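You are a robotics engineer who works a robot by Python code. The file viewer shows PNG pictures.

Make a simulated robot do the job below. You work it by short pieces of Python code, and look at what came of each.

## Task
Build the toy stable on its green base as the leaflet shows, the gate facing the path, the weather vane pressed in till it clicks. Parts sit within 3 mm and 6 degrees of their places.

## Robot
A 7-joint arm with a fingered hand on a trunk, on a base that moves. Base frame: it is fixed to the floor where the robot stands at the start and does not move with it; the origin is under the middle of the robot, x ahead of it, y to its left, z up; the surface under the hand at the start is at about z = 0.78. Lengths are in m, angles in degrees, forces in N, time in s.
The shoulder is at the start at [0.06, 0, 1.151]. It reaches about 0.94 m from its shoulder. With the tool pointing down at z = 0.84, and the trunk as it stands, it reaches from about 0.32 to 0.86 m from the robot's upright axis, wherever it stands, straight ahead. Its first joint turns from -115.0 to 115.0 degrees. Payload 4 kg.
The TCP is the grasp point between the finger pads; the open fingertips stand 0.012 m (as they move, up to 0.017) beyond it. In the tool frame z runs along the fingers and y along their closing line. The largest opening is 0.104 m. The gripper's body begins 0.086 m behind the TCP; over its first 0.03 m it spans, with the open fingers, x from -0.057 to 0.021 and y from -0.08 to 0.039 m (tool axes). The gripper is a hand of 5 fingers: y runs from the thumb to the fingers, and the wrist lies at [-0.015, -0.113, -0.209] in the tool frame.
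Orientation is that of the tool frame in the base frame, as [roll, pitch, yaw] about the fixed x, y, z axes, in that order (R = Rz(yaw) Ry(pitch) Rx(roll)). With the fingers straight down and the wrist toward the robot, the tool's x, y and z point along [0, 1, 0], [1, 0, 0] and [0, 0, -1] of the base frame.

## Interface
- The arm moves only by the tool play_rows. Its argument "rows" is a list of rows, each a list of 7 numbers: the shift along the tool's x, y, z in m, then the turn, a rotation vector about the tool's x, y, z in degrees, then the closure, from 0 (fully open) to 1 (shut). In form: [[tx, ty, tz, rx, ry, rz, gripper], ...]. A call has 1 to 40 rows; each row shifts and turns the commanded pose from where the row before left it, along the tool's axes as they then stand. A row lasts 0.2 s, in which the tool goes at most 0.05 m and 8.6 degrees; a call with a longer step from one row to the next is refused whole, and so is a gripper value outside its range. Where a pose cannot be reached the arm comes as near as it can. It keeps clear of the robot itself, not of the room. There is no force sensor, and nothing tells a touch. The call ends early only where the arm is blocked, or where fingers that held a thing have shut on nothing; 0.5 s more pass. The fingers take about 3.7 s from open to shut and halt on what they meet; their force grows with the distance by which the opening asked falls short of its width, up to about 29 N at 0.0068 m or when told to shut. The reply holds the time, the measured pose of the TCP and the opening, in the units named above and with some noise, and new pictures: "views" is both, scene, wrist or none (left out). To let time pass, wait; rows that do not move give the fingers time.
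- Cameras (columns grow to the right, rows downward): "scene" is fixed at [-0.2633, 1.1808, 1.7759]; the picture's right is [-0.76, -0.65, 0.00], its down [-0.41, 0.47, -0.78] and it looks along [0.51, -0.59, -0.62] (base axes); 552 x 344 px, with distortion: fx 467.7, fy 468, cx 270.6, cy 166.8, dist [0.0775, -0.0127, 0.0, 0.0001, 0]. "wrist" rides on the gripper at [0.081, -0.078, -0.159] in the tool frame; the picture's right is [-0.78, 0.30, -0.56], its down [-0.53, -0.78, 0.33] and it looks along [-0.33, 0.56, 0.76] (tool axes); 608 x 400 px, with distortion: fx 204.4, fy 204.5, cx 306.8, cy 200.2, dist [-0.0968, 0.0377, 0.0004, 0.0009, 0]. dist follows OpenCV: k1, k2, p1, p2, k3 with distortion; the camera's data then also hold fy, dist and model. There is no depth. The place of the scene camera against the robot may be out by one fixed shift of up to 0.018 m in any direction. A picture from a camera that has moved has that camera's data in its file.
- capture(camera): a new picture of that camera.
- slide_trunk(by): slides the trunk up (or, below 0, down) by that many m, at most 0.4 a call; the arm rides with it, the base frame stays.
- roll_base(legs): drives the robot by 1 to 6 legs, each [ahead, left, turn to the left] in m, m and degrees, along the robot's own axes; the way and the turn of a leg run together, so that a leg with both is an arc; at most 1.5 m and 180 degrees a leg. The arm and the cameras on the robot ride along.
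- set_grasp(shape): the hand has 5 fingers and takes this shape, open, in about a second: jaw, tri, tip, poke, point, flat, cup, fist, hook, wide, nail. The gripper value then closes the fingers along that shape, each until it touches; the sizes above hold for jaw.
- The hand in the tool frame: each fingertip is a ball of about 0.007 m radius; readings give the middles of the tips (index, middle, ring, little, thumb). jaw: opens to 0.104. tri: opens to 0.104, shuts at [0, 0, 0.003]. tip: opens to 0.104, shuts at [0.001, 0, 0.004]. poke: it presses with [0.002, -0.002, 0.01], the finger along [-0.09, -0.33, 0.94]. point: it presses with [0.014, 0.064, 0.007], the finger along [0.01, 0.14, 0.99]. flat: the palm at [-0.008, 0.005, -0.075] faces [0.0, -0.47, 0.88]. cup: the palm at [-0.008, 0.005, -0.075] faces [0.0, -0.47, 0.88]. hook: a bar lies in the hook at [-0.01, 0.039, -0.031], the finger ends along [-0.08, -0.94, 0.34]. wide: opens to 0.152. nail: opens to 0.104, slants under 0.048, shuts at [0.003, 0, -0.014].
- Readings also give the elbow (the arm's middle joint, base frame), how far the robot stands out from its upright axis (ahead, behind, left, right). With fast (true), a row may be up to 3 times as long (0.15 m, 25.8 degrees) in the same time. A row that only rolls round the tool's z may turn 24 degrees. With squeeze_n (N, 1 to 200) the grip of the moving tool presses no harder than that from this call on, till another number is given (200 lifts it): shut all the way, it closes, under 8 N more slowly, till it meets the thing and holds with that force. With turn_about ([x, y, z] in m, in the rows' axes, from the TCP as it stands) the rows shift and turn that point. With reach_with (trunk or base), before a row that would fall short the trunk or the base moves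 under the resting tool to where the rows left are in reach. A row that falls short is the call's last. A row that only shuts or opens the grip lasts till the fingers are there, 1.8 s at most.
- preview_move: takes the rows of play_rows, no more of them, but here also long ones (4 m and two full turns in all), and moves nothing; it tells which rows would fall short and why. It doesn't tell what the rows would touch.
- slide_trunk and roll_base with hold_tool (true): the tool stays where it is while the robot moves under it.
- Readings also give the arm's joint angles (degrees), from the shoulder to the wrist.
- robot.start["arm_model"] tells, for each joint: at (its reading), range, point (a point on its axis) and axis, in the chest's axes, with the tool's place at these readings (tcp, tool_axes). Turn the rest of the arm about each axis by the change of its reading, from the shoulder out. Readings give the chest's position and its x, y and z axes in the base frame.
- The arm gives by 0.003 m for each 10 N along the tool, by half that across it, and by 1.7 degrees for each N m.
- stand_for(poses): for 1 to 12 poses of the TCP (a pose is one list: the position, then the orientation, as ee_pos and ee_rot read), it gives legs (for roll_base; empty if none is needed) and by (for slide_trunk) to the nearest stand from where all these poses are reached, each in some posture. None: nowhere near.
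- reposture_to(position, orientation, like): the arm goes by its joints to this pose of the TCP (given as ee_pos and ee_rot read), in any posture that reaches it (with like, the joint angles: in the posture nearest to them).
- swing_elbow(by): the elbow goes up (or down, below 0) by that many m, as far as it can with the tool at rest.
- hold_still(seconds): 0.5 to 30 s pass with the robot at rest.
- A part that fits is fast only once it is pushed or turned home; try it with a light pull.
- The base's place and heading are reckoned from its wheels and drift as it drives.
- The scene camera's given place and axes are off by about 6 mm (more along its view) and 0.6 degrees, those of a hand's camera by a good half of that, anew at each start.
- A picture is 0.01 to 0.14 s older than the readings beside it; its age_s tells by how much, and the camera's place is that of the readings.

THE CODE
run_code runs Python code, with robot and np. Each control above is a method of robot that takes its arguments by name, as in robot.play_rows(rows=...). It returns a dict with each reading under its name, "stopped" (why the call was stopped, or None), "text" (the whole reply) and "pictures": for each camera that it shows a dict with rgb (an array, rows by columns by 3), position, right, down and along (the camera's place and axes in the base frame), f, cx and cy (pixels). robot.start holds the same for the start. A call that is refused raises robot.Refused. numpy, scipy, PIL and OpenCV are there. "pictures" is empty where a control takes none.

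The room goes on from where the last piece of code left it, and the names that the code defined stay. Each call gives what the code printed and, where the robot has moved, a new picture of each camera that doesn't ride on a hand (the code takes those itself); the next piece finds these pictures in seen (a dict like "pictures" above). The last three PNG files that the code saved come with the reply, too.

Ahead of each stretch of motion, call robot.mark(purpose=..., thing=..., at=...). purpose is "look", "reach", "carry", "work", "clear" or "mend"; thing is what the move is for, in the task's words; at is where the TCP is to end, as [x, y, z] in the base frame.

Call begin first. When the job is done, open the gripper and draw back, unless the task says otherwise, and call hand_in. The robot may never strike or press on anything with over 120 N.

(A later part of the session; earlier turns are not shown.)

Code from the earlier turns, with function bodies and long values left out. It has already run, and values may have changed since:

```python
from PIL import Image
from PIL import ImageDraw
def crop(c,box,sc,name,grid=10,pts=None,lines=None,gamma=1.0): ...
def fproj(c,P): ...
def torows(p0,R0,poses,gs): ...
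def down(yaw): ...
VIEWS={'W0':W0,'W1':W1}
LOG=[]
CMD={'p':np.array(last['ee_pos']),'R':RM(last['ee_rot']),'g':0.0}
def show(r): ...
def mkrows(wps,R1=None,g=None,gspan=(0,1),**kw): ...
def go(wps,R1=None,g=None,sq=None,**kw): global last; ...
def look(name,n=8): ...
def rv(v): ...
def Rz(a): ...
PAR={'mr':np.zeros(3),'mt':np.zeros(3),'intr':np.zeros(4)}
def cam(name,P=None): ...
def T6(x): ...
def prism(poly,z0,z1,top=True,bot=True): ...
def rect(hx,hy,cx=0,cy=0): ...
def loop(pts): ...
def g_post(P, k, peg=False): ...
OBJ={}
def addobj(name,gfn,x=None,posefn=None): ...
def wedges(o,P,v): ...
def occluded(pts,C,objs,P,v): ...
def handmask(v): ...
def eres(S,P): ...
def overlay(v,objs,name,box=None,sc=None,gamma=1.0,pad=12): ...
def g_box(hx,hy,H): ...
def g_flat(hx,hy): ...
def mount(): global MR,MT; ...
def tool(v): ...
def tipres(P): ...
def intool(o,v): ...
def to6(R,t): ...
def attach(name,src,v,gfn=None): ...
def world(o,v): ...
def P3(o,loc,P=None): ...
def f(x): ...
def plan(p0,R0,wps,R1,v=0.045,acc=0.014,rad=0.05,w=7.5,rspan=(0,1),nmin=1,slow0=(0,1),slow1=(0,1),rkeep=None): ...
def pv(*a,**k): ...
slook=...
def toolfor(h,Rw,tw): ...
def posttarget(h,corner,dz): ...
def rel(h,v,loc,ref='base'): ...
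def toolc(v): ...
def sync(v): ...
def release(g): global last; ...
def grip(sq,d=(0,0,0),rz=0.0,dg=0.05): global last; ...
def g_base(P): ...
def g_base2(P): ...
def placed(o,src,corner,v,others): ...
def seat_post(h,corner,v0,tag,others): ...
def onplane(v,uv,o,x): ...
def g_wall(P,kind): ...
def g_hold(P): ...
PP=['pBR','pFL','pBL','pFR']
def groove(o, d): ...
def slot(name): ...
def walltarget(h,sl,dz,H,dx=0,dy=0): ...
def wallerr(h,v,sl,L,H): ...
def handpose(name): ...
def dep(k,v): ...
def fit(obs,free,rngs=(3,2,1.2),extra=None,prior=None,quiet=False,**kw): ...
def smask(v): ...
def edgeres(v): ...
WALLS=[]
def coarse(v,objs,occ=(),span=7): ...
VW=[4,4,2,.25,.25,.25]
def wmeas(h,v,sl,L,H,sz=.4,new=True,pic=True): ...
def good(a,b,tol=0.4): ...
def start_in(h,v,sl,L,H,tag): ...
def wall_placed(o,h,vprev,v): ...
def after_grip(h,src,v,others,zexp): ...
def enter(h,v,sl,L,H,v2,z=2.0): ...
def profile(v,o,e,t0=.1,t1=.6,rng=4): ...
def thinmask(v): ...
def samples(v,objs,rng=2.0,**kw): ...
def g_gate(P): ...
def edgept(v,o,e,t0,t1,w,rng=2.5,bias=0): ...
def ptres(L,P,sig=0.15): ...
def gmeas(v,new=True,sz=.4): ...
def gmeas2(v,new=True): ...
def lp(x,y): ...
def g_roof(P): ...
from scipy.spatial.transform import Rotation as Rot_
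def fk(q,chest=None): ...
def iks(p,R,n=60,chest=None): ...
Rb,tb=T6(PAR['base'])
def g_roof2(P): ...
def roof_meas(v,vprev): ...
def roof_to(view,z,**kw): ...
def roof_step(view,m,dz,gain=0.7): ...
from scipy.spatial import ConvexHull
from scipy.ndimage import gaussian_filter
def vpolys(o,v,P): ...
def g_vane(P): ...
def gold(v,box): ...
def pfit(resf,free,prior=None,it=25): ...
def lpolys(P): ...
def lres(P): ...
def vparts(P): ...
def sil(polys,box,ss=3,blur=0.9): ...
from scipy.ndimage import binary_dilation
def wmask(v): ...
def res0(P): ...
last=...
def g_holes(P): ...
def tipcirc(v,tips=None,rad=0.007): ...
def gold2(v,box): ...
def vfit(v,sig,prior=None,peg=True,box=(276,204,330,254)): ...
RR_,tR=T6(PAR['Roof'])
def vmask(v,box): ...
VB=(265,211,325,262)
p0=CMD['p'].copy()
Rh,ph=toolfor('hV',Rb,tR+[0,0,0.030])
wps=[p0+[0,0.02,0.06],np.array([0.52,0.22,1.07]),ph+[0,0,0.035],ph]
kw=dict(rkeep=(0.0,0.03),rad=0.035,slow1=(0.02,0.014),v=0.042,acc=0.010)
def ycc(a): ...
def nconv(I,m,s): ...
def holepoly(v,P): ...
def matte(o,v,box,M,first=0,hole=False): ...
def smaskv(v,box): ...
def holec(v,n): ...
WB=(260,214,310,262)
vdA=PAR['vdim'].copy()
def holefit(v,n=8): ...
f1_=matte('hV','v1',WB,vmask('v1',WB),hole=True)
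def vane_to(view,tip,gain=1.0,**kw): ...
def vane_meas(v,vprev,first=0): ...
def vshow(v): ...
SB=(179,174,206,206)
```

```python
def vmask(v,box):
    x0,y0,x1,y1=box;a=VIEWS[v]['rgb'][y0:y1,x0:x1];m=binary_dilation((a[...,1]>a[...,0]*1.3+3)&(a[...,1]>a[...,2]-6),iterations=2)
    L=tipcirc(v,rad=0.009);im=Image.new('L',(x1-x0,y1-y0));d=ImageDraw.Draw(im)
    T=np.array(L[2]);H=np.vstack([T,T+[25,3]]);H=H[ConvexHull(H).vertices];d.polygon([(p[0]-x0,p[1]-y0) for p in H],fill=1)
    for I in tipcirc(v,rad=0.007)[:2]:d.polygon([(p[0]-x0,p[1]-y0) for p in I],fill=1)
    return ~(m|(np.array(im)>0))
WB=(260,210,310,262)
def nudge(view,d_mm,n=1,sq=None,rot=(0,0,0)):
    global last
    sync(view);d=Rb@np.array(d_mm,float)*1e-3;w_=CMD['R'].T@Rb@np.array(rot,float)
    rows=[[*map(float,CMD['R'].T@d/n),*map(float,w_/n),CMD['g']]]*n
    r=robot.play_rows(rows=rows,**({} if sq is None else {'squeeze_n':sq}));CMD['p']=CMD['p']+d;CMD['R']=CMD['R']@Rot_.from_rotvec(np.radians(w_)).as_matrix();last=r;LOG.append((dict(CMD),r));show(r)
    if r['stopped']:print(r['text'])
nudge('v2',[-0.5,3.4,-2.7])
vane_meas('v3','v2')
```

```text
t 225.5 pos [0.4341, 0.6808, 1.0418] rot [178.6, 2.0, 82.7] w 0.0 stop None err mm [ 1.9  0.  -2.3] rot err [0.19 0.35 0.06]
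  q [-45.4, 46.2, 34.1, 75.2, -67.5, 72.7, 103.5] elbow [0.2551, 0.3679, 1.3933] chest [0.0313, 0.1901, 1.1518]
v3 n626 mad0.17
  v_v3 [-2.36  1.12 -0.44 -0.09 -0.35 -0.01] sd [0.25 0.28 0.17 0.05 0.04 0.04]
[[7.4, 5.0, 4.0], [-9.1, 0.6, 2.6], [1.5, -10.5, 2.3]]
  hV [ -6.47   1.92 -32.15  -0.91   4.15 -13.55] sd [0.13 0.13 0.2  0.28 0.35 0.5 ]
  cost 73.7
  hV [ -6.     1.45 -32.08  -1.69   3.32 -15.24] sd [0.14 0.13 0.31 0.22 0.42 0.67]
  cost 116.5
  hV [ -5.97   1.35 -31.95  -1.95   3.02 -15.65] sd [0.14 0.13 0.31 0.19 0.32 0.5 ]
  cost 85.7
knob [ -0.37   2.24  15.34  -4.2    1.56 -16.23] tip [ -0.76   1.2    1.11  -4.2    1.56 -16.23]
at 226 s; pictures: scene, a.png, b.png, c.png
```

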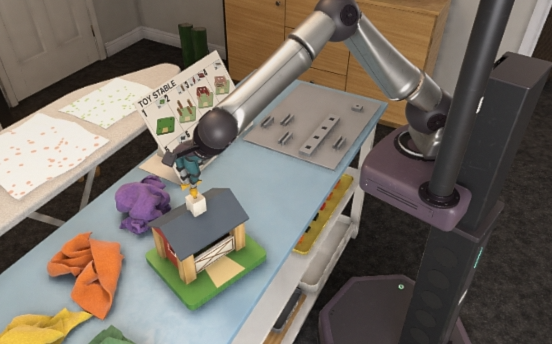

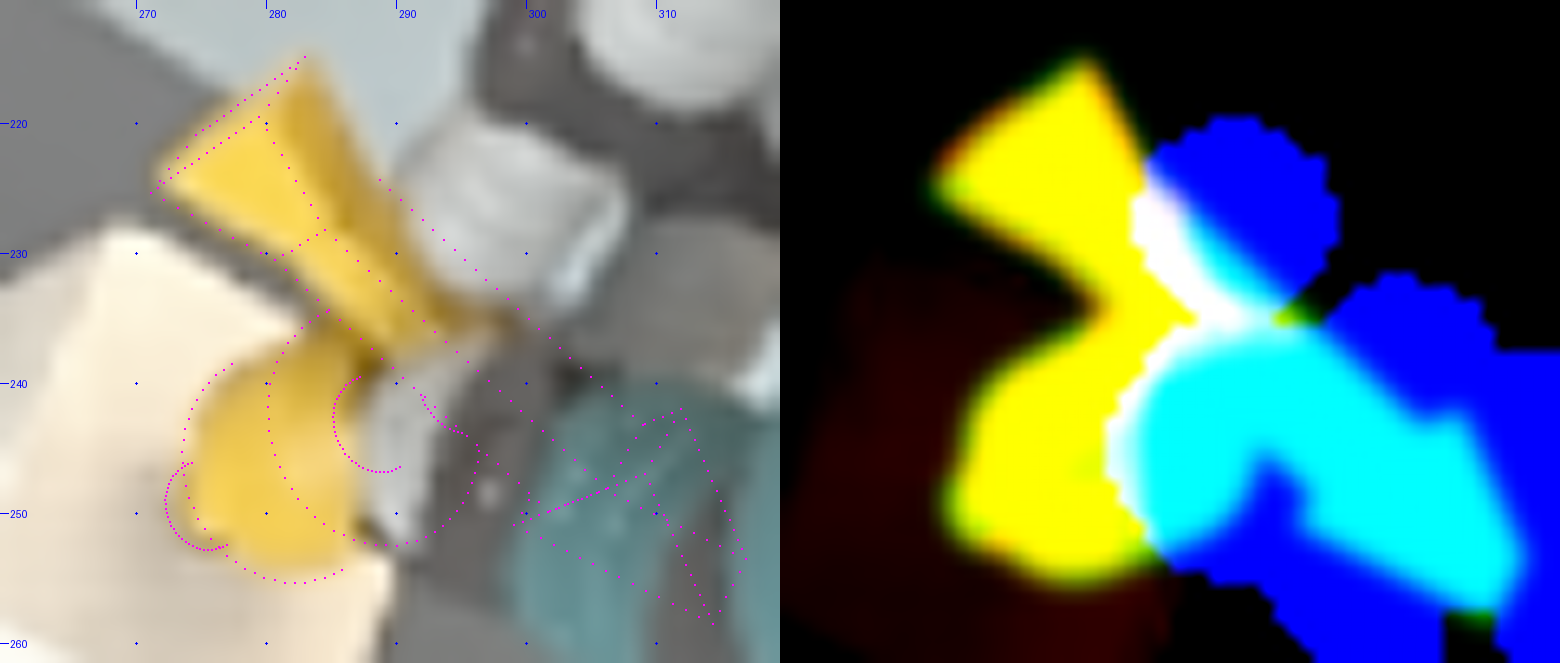

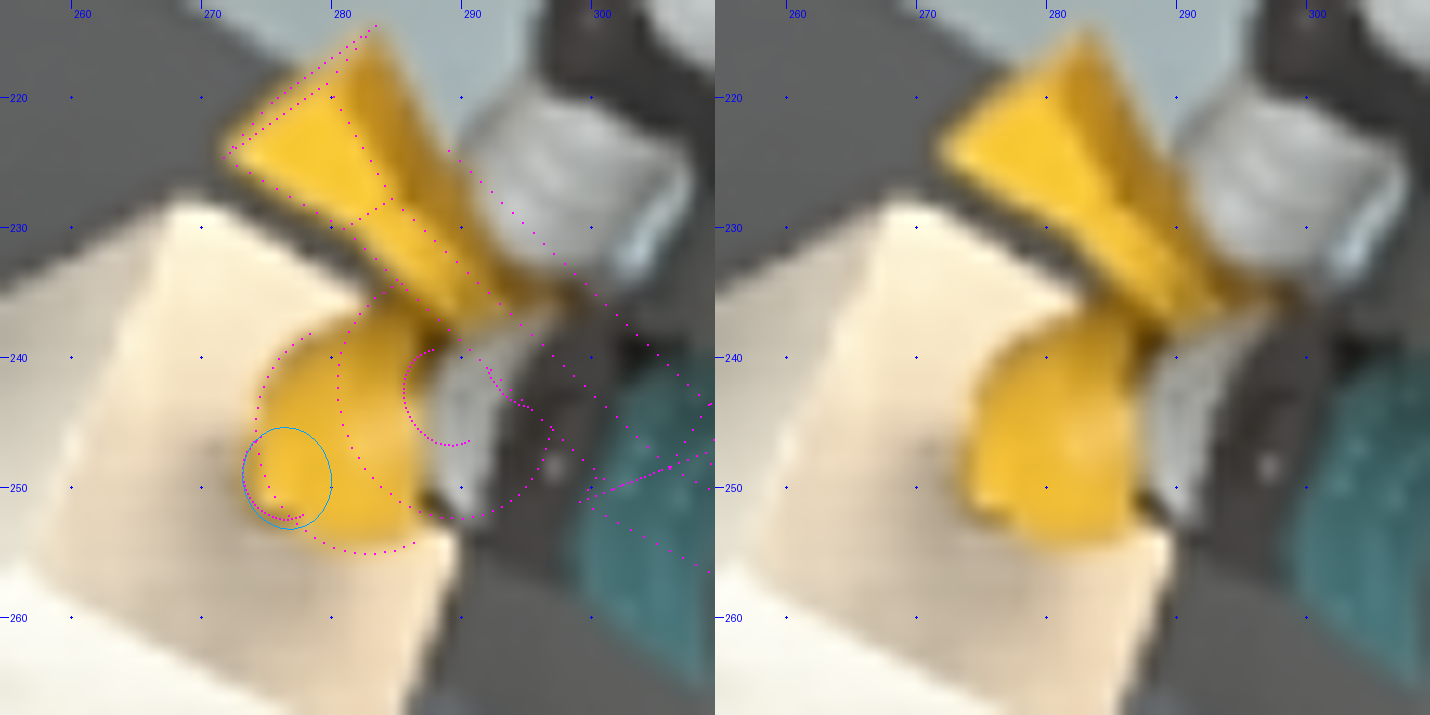

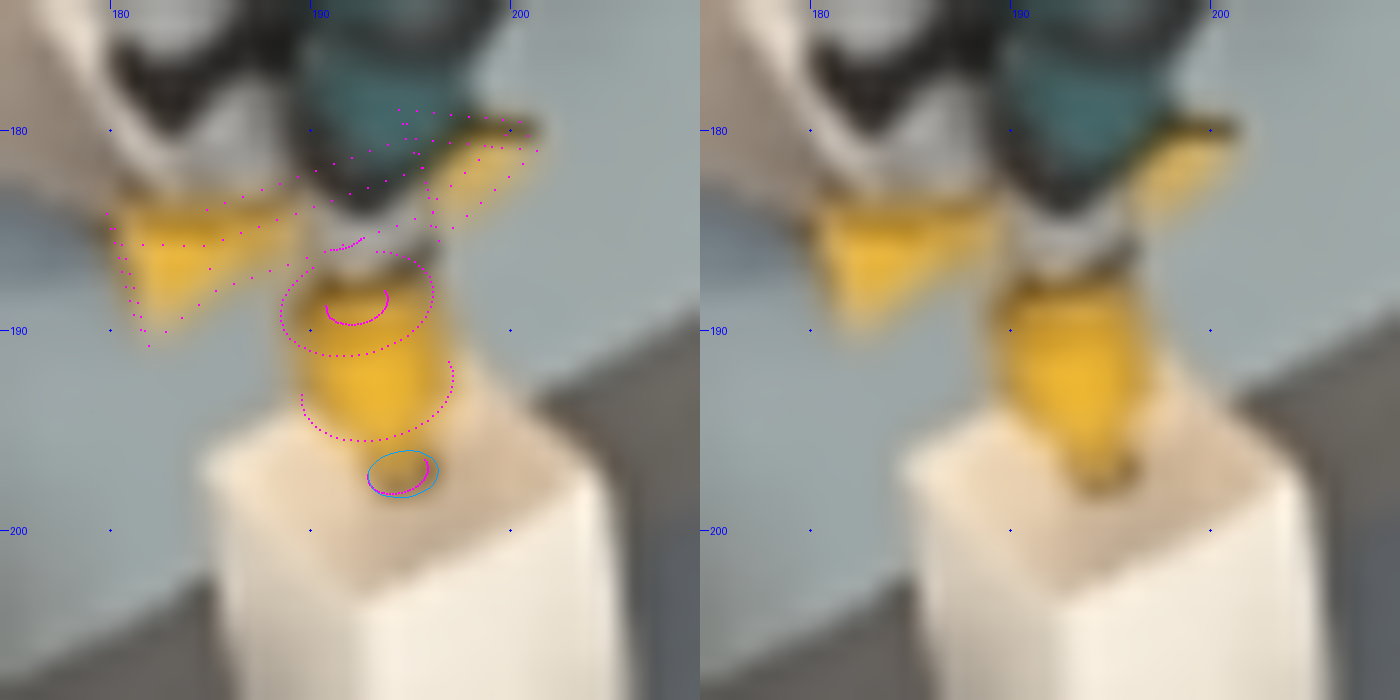

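```python
nudge('v3',[0.2,-0.9,-4.0],n=2)
vane_meas('v4','v3')
```

```text
t 226.5 pos [0.435, 0.6791, 1.0398] rot [178.5, 2.0, 82.6] w 0.0 stop None err mm [ 2.6 -1.5  0.7] rot err [ 0.22  0.23 -0.07]
  q [-45.4, 46.2, 34.0, 75.6, -67.6, 72.3, 103.9] elbow [0.2577, 0.3661, 1.391] chest [0.0313, 0.19, 1.1518]
v4 n634 mad0.18
  v_v4 [-2.7   0.77  0.05 -0.19 -0.24 -0.04] sd [0.25 0.27 0.17 0.04 0.04 0.04]
[[7.4, 5.0, 4.0], [-9.6, 1.8, 3.8], [0.4, -10.9, 3.3]]
  hV [ -6.53   2.12 -31.91  -0.61   3.23 -13.31] sd [0.13 0.14 0.2  0.3  0.4  0.62]
  cost 65.8
  hV [ -6.05   1.57 -31.95  -1.06   2.74 -14.45] sd [0.15 0.14 0.31 0.23 0.48 0.76]
  cost 156.9
  hV [ -5.89   1.37 -31.99  -1.2    2.75 -14.67] sd [0.14 0.13 0.3  0.21 0.37 0.57]
  cost 117.1
knob [  0.05   1.3   12.25  -3.43   1.29 -15.26] tip [ -0.27   0.44  -1.99  -3.43   1.29 -15.26]
at 227 s; pictures: scene, a.png, b.png, c.png
```

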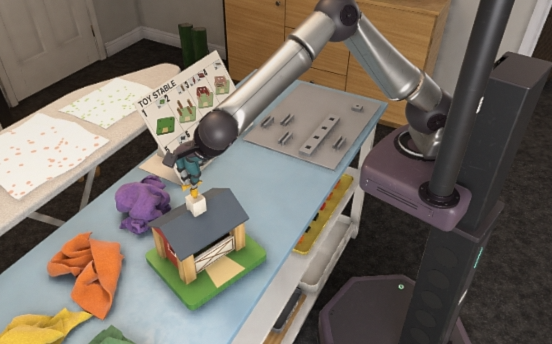

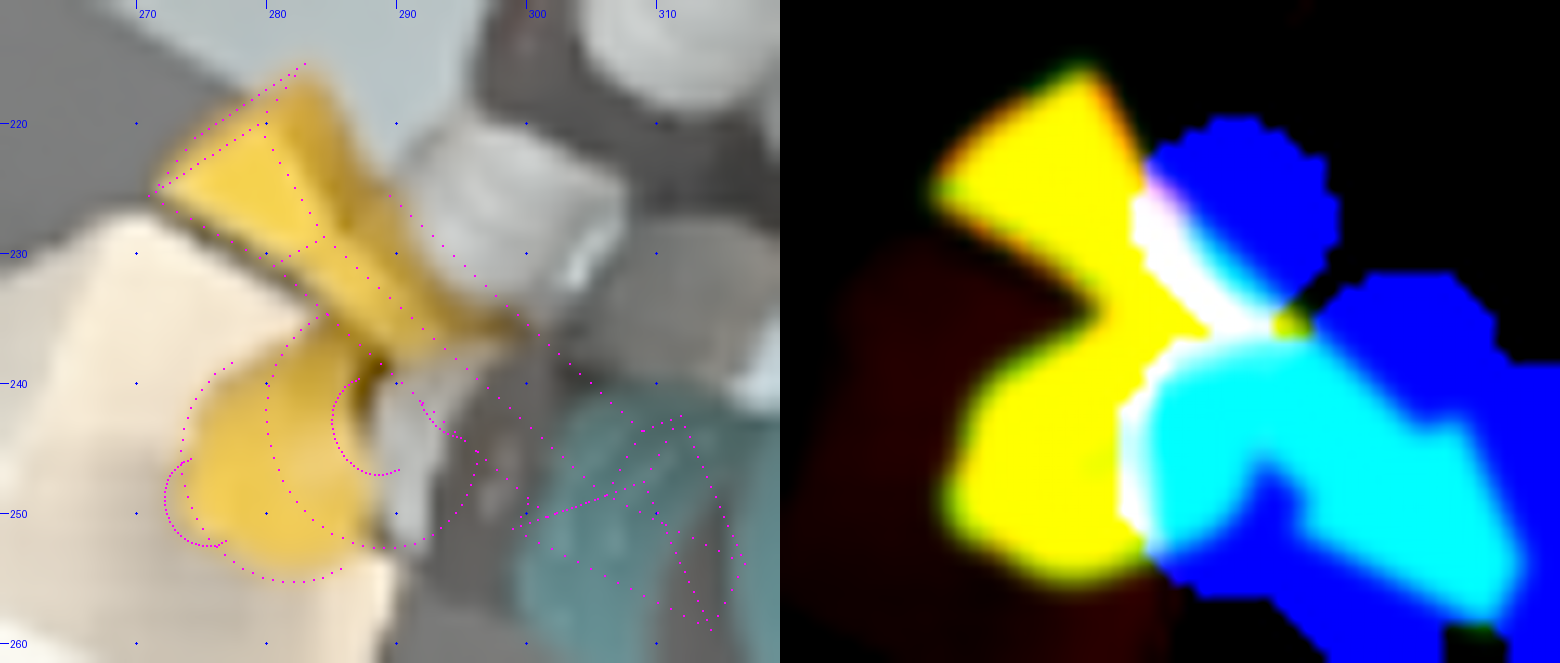

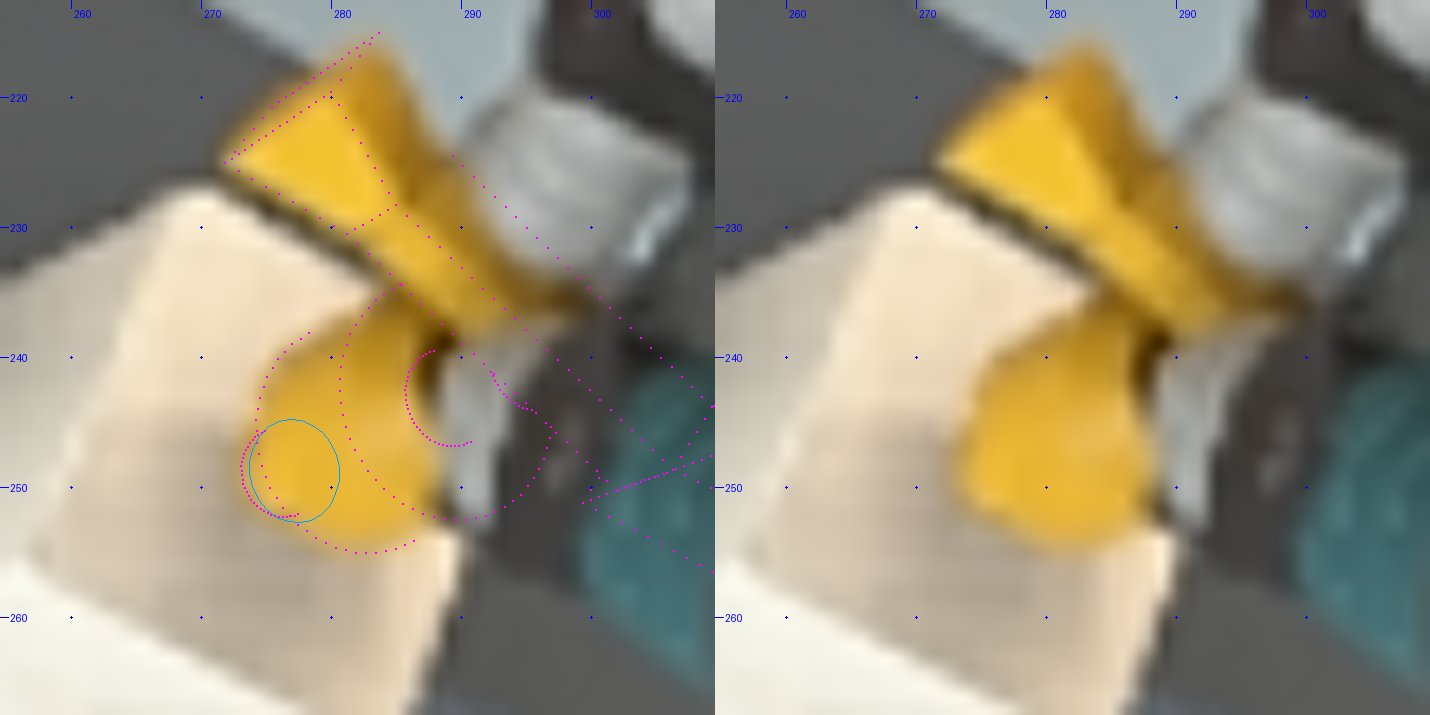

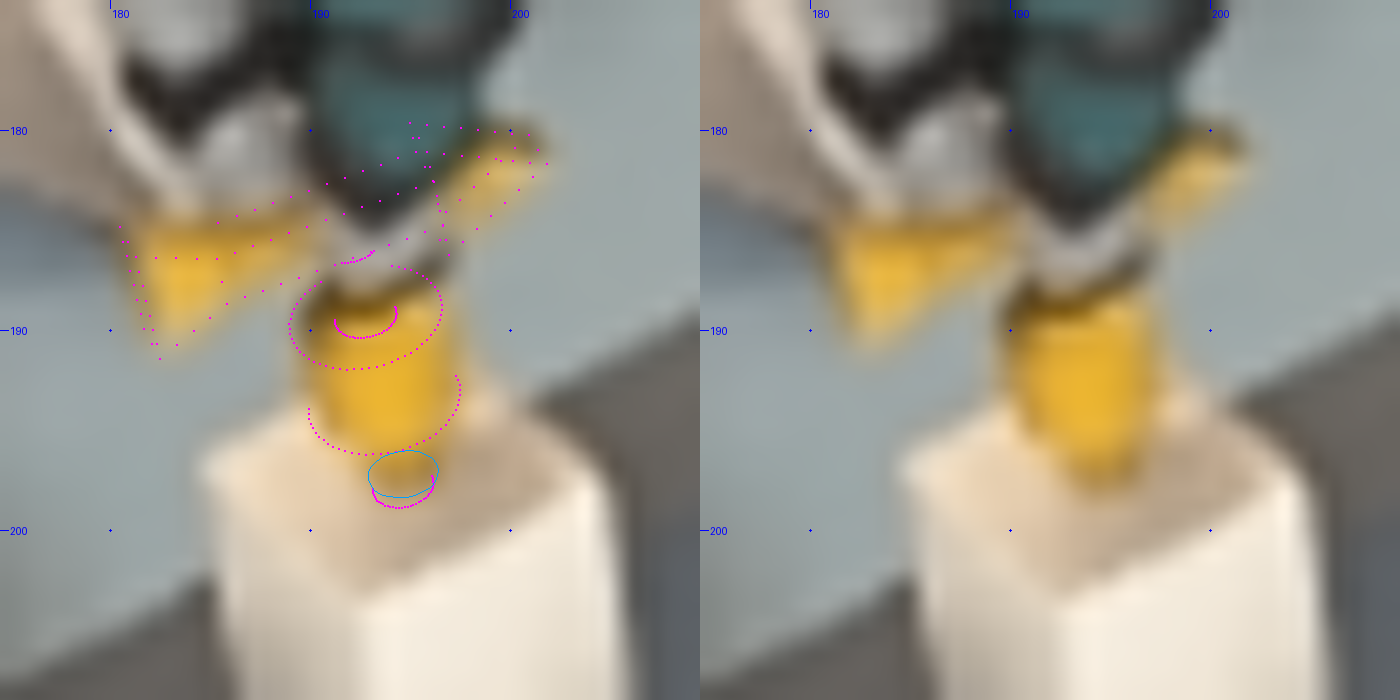

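```python
for v in('v2','v3','v4'):
    hp=holepoly(v,PAR);pp_=vpolys('hV',v,PAR)[0][:32]
    print(v,'hole',hp.mean(0).round(2),'left',hp[:,0].min().round(2),'peg',pp_.mean(0).round(2),'left',pp_[:,0].min().round(2),'tool',(Rb.T@(toolc(v)[1]-tR)*1e3).round(2))
    for k_ in range(3):print('   ',VIEWS[v]['rgb'][248:251,265:279,k_].mean(0).round())
Image.fromarray(np.hstack([np.array(crop(cam(v),(264,236,290,262),19,'a.png',grid=5)) for v in('v2','v3','v4')])).save('a.png')
Image.fromarray(np.hstack([np.array(crop(cam(v),(186,187,204,205),21,'b.png',grid=5)) for v in('Svl','Sv2','Sv3','Sv4')])).save('b.png')
look('v4b',12);print(np.abs(VIEWS['v4b']['rgb']-VIEWS['v4']['rgb'])[210:260,265:320].max())
```

```text
v2 hole [271.83 248.52] left 268.36 peg [276.16 248.86] left 273.07 tool [ 5.02 -2.04 51.22]
    [232. 232. 235. 147.  89.  67.  80.  71.  91. 143. 213. 237. 242. 240.]
    [214. 214. 218. 133.  78.  59.  73.  61.  72. 112. 171. 188. 192. 190.]
    [185. 186. 192. 112.  64.  50.  64.  45.  37.  45.  70.  65.  58.  53.]
v3 hole [276.62 249.27] left 273.19 peg [276.16 248.86] left 273.07 tool [ 4.55  2.04 47.48]
    [233. 229. 221. 212. 203. 193. 184. 179. 182. 196. 232. 243. 243. 238.]
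    [214. 210. 202. 194. 186. 177. 169. 161. 156. 159. 187. 194. 193. 187.]
    [187. 183. 176. 169. 162. 154. 145. 130. 104.  74.  73.  63.  56.  50.]
v4 hole [277.16 248.73] left 273.68 peg [276.16 248.86] left 273.07 tool [ 4.9   1.07 44.44]
    [218. 213. 205. 198. 192. 187. 182. 178. 188. 210. 230. 237. 236. 231.]
    [202. 197. 189. 183. 177. 172. 167. 159. 160. 171. 184. 187. 186. 181.]
    [178. 173. 167. 161. 156. 152. 145. 126. 104.  82.  69.  59.  54.  49.]
1.8333333333333428
at 227 s; pictures: a.png, b.png
```

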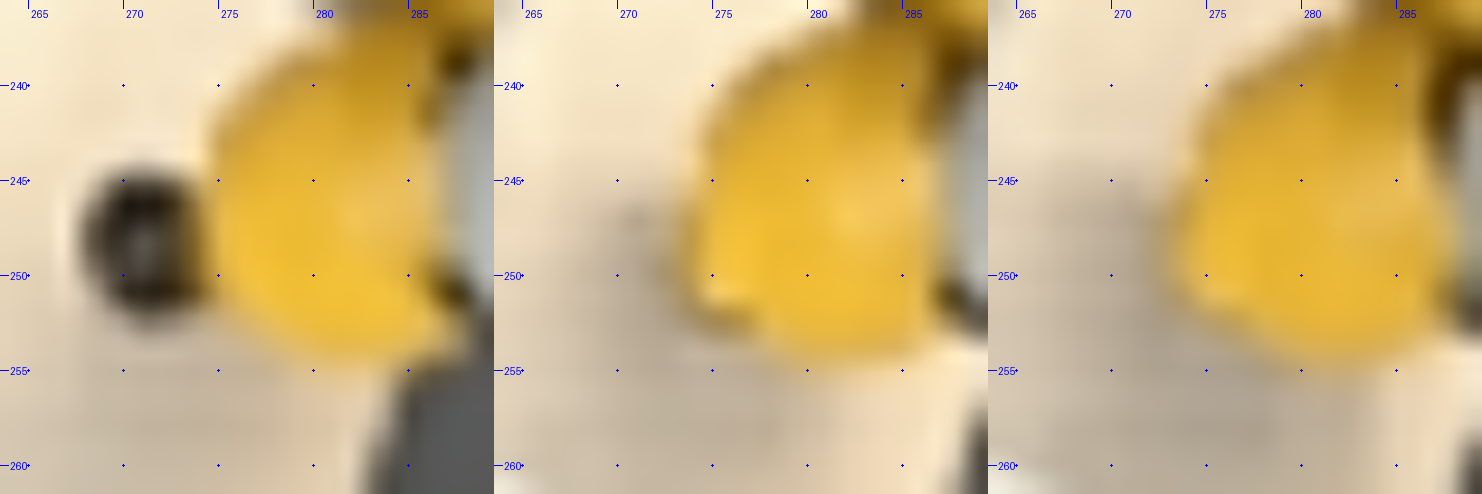

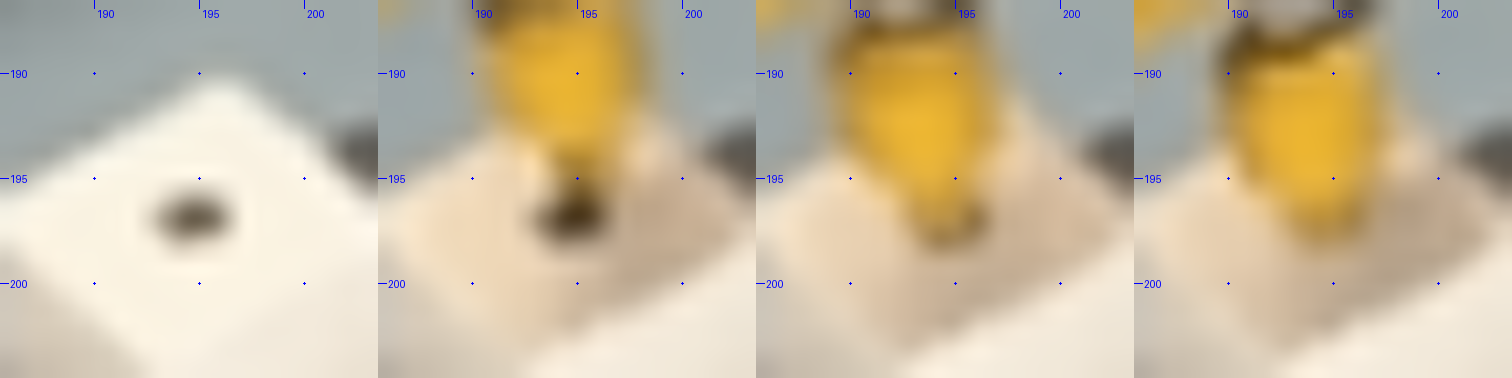

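```python
nudge('v4',[0.0,-0.4,-3.5],n=2)
vane_meas('v5','v4')
print('tool',(Rb.T@(toolc('v5')[1]-tR)*1e3).round(2))
```

```text
t 227.4 pos [0.4345, 0.679, 1.036] rot [178.6, 2.0, 82.8] w 0.0 stop None err mm [ 2.  -1.1 -0.6] rot err [0.21 0.33 0.15]
  q [-45.5, 46.5, 33.8, 75.7, -67.8, 72.0, 104.3] elbow [0.2578, 0.3671, 1.3935] chest [0.0312, 0.19, 1.1518]
v5 n636 mad0.18
  v_v5 [-3.01 -0.2  -0.42 -0.28 -0.31 -0.01] sd [0.25 0.26 0.17 0.04 0.04 0.04]
[[5.9, 4.6, 3.9], [-9.1, 2.1, 3.3], [1.0, -11.0, 1.8]]
  hV [ -6.18   1.29 -31.89  -1.29   3.04 -13.66] sd [0.14 0.13 0.2  0.3  0.46 0.71]
  cost 81.6
  hV [ -5.8    0.94 -31.77  -1.65   1.88 -15.2 ] sd [0.15 0.14 0.32 0.22 0.48 0.74]
  cost 123.0
  hV [ -5.68   0.78 -31.69  -2.05   1.29 -16.14] sd [0.14 0.14 0.31 0.22 0.44 0.67]
  cost 122.7
knob [  0.18   1.     8.78  -4.29  -0.15 -16.69] tip [  0.21  -0.07  -5.45  -4.29  -0.15 -16.69]
tool [ 4.85  1.35 40.64]
at 227 s; pictures: scene, a.png, b.png, c.png
```

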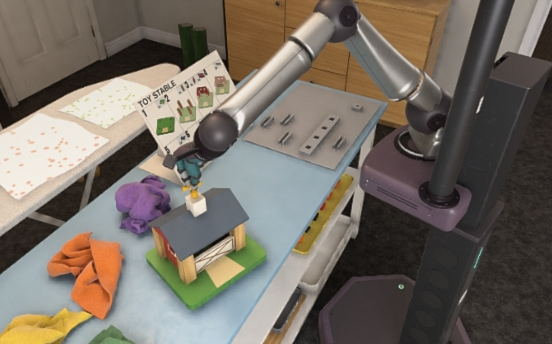

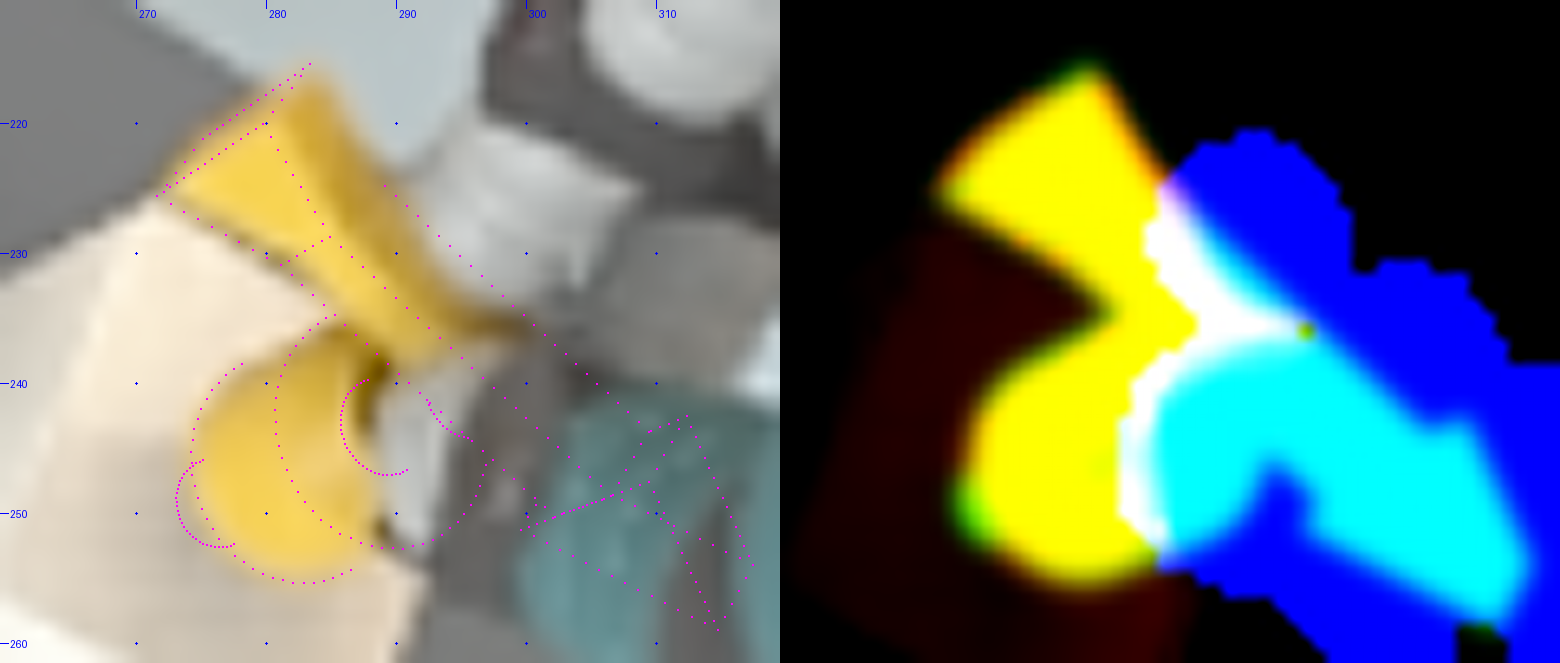

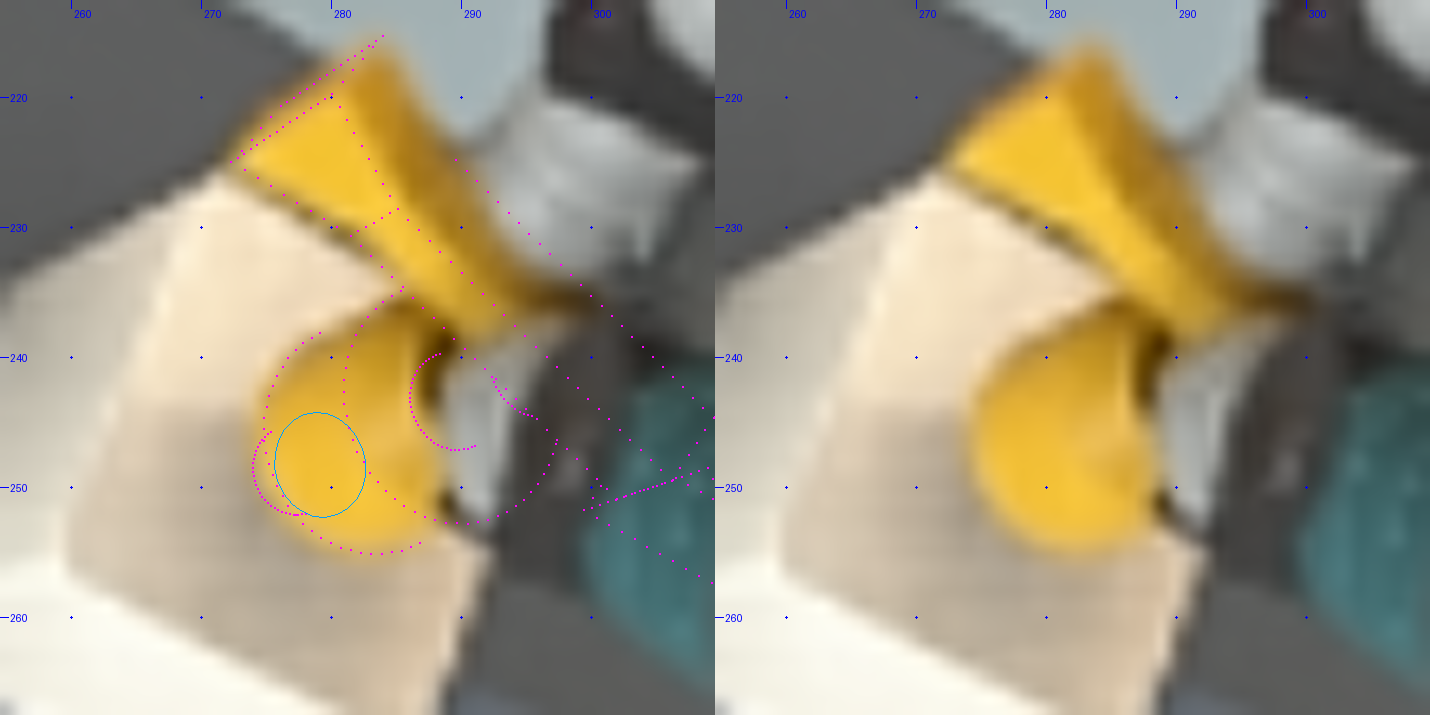

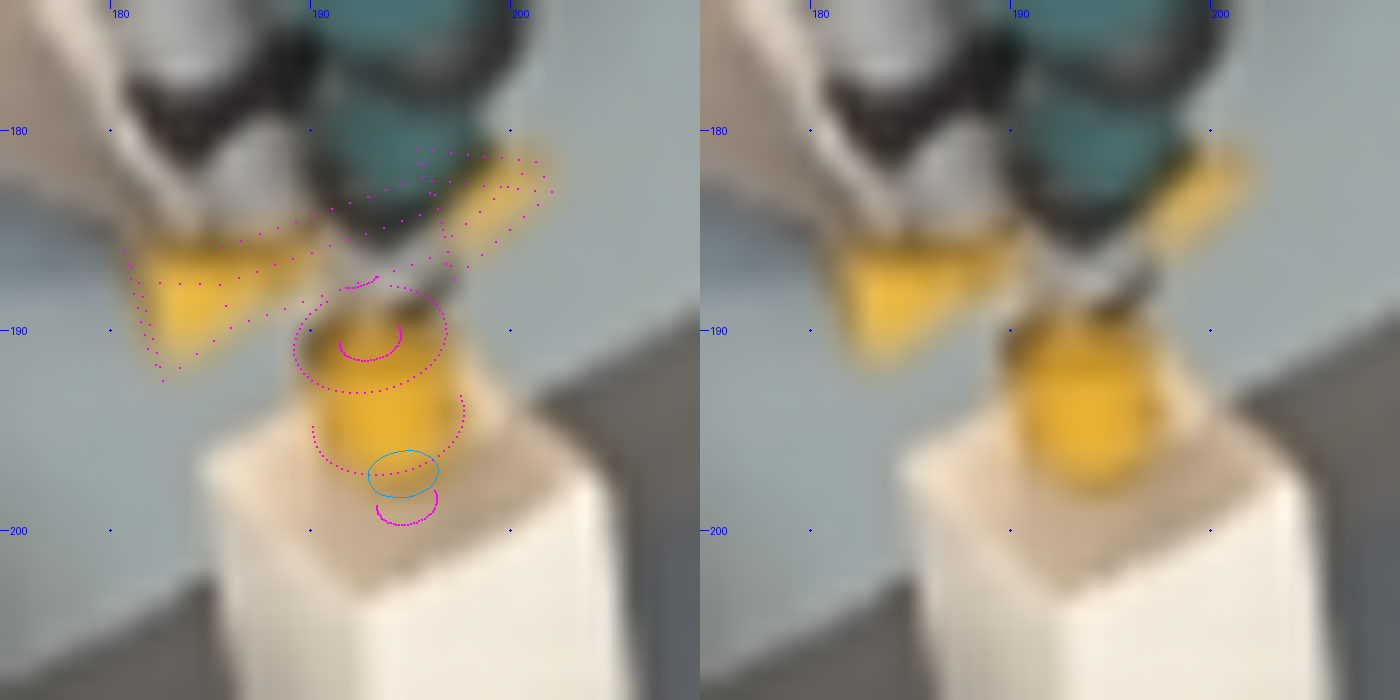

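```python
PAR['hole'][:2]=[-0.6,0.55]
SB=(179,176,206,206)
def vane_fit(v,zs=0.5):
    pr=PAR['hV'].copy();vfit(v,[3,3,0.2,8,8,15],peg=False,box=(260,211,320,262));a=rel('hV',v,[0,0,0],'Roof')
    for it in range(2):
        fs=[matte('hV',v,WB,vmask(v,WB),1),matte('hV','S'+v,SB,smaskv('S'+v,SB),1)]
        pfit(lambda P:np.concatenate([f(P) for f in fs]),{'hV':[3,3,zs,8,8,15]},prior={'hV':pr},it=10)
    m=rel('hV',v,[0,0,0],'Roof');print('wrist only',a,'\nknob',m,'tool',(Rb.T@(toolc(v)[1]-tR)*1e3).round(2));vshow(v);return m
def vane_meas(v,vprev,zs=0.5):
    look(v,12);slook('S'+v,v,10);PAR['v_'+v]=PAR['v_'+vprev].copy()
    fit({v:(['Roof','base'],PP+WALLS+['hV']),'S'+v:(['Roof'],['hV'])},{'v_'+v:VW,'Roof':[2,2,0,0,0,2]},rngs=(4,2,1.2),quiet=True)
    print('roof',rel('Roof',v,[0,0,-88]),(VIEWS[v]['tips'][[0,1,4]]*1e3).round(1).tolist())
    return vane_fit(v,zs)
def vane_turn(view,m,gain,dz,n=3):
    sync(view);rot=-np.array(m[3:])*np.array(gain);dR=Rb@Rot_.from_rotvec(np.radians(rot)).as_matrix()@Rb.T;piv=P3('Roof',[0,0,-2])
    d=Rb.T@(piv+dR@(CMD['p']-piv)-CMD['p'])*1e3+[0,0,dz];print('move',d.round(2),rot.round(1));nudge(view,d,n=n,rot=rot)
m5=vane_fit('v5')
vane_turn('v5',m5,[0.5,0.5,0.5],-2.0)
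m6=vane_meas('v6','v5')
```

```text
hV [ -6.95   1.93 -31.66  -0.03   4.98 -12.34] sd [0.16 0.15 0.2  0.41 0.92 1.18]
  cost 64.4
  hV [ -6.31   1.27 -32.03  -0.62   3.94 -13.67] sd [0.16 0.15 0.36 0.28 0.66 0.84]
  cost 105.5
  hV [ -6.1    1.13 -32.07  -0.95   2.99 -14.99] sd [0.15 0.15 0.36 0.28 0.63 0.8 ]
  cost 106.9
wrist only [ -1.08   2.16   8.73  -2.24   3.51 -12.94] 
knob [ -0.24   1.33   8.37  -3.17   1.53 -15.56] tool [ 4.85  1.35 40.64]
move [-0.71 -0.57 -1.91] [ 1.6 -0.8  7.8]
t 228.4 pos [0.4327, 0.6789, 1.0342] rot [177.9, 0.5, 90.5] w 0.0 stop None err mm [ 0.9 -1.4 -0.1] rot err [0.11 0.5  0.08]
  q [-43.1, 43.8, 34.4, 81.5, -70.7, 64.6, 102.2] elbow [0.2567, 0.3509, 1.4021] chest [0.0312, 0.1899, 1.1518]
roof [-0.3  -0.23 99.56  0.08 -0.26  0.01] [[5.9, 4.6, 3.9], [-9.1, 2.1, 3.3], [1.2, -10.7, 2.0]]
  hV [ -6.08   2.27 -32.09   1.4    3.82 -10.75] sd [0.15 0.15 0.2  0.35 0.58 0.69]
  cost 56.3
  hV [ -5.57   1.69 -32.18   0.59   1.9  -12.95] sd [0.16 0.16 0.39 0.28 0.71 0.89]
  cost 63.3
  hV [ -5.5    1.59 -32.14   0.44   1.48 -13.46] sd [0.16 0.16 0.39 0.27 0.66 0.8 ]
  cost 56.6
wrist only [-1.04  1.01  7.45  0.47  1.65 -3.49] 
knob [-0.38  0.41  7.43 -0.18 -0.79 -6.21] tool [ 3.73  0.04 39.79]
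at 228 s; pictures: scene, a.png, b.png, c.png
```

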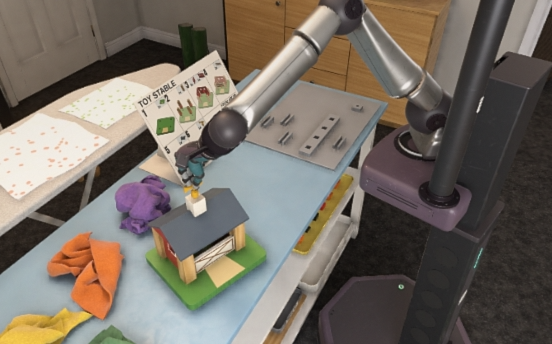

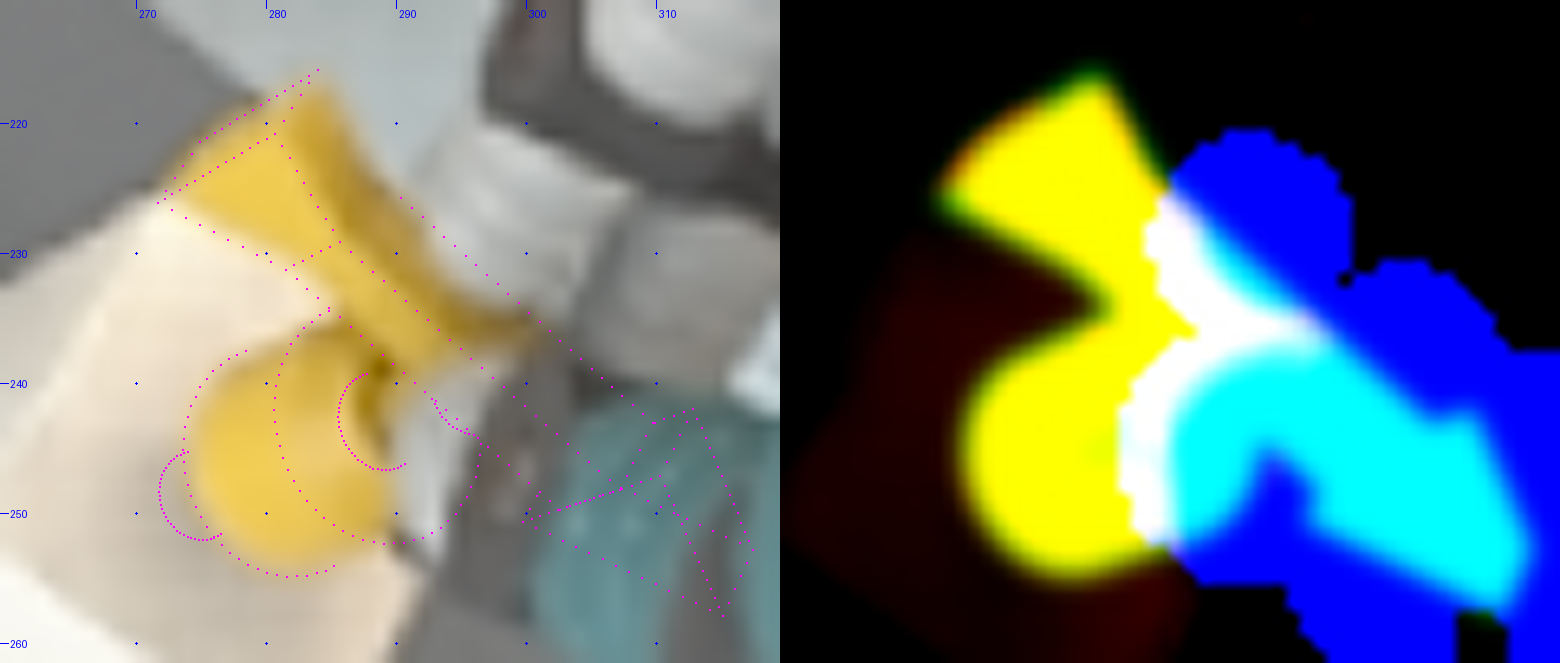

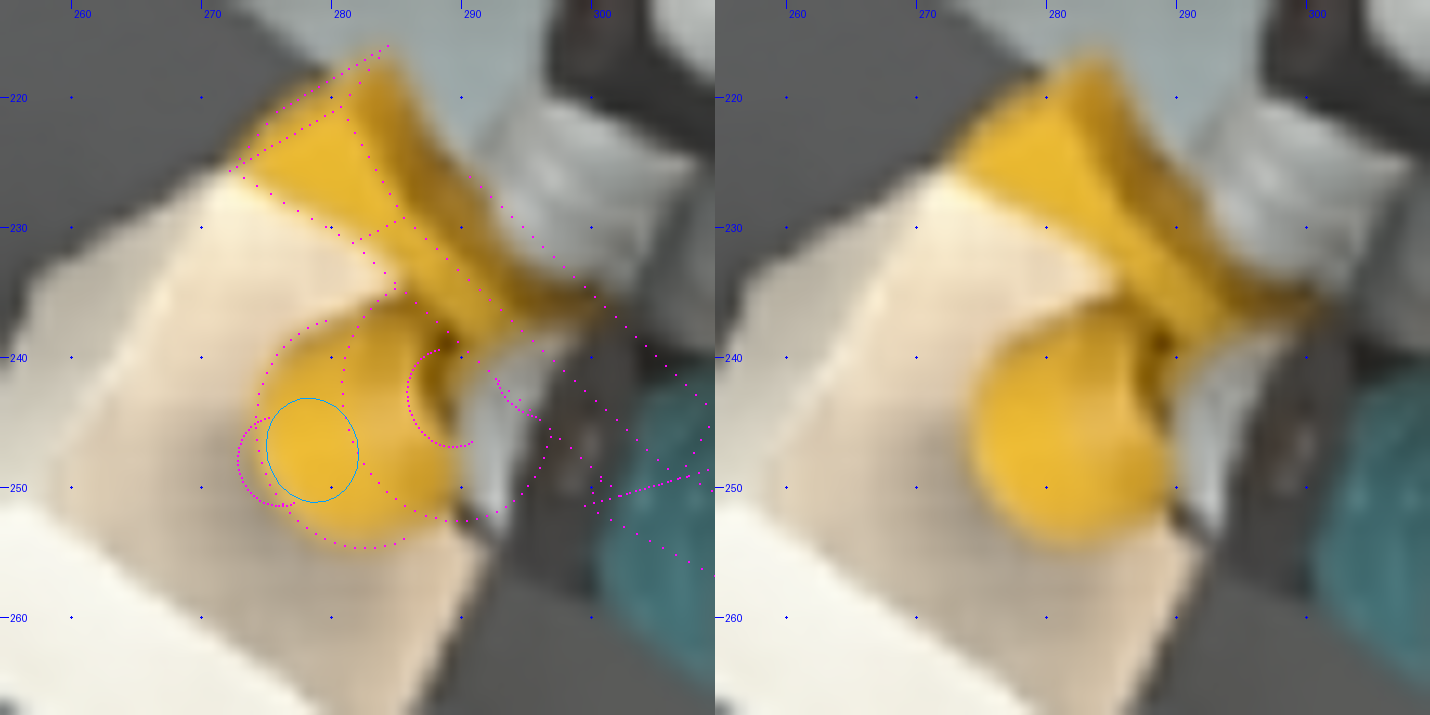

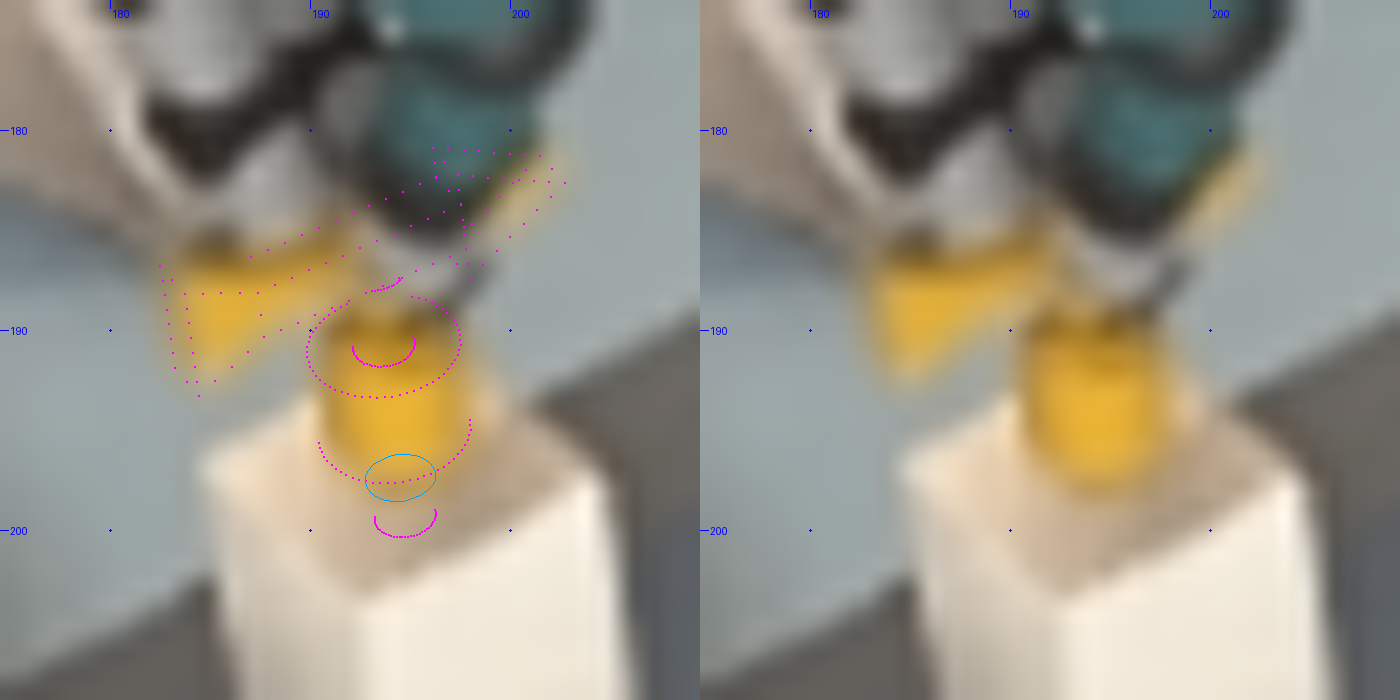

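```python
vane_turn('v6',np.r_[0,0,0,0,0,-5.4],[0,0,1],-2.5)
m7=vane_meas('v7','v6')
```

```text
move [ 0.01  0.36 -2.5 ] [-0.  -0.   5.4]
t 229.4 pos [0.4343, 0.6797, 1.0338] rot [177.8, 0.6, 95.5] w 0.0 stop None err mm [ 3.  -0.2  0.9] rot err [ 0.04  0.31 -0.41]
  q [-40.8, 43.5, 36.3, 83.5, -72.9, 61.3, 99.4] elbow [0.2613, 0.3419, 1.4054] chest [0.032, 0.1893, 1.1525]
roof [-0.11 -0.32 99.56  0.08 -0.26 -0.03] [[5.9, 4.6, 3.9], [-8.4, 2.9, 4.8], [-0.6, -11.2, 1.2]]
  hV [ -6.46   2.1  -32.12   1.48   3.37  -9.15] sd [0.15 0.15 0.2  0.37 1.08 1.39]
  cost 46.5
  hV [ -6.03   1.64 -32.     1.04   2.38  -9.85] sd [0.16 0.16 0.37 0.24 0.74 0.94]
  cost 62.1
  hV [ -5.86   1.49 -32.08   0.9    2.01 -10.28] sd [0.16 0.17 0.39 0.27 0.8  1.01]
  cost 56.9
wrist only [-0.99  0.87  6.52  0.46  1.25  3.23] 
knob [-0.27  0.41  6.59  0.18 -0.2   2.09] tool [ 4.39  0.54 38.91]
at 229 s; pictures: scene, a.png, b.png, c.png
```

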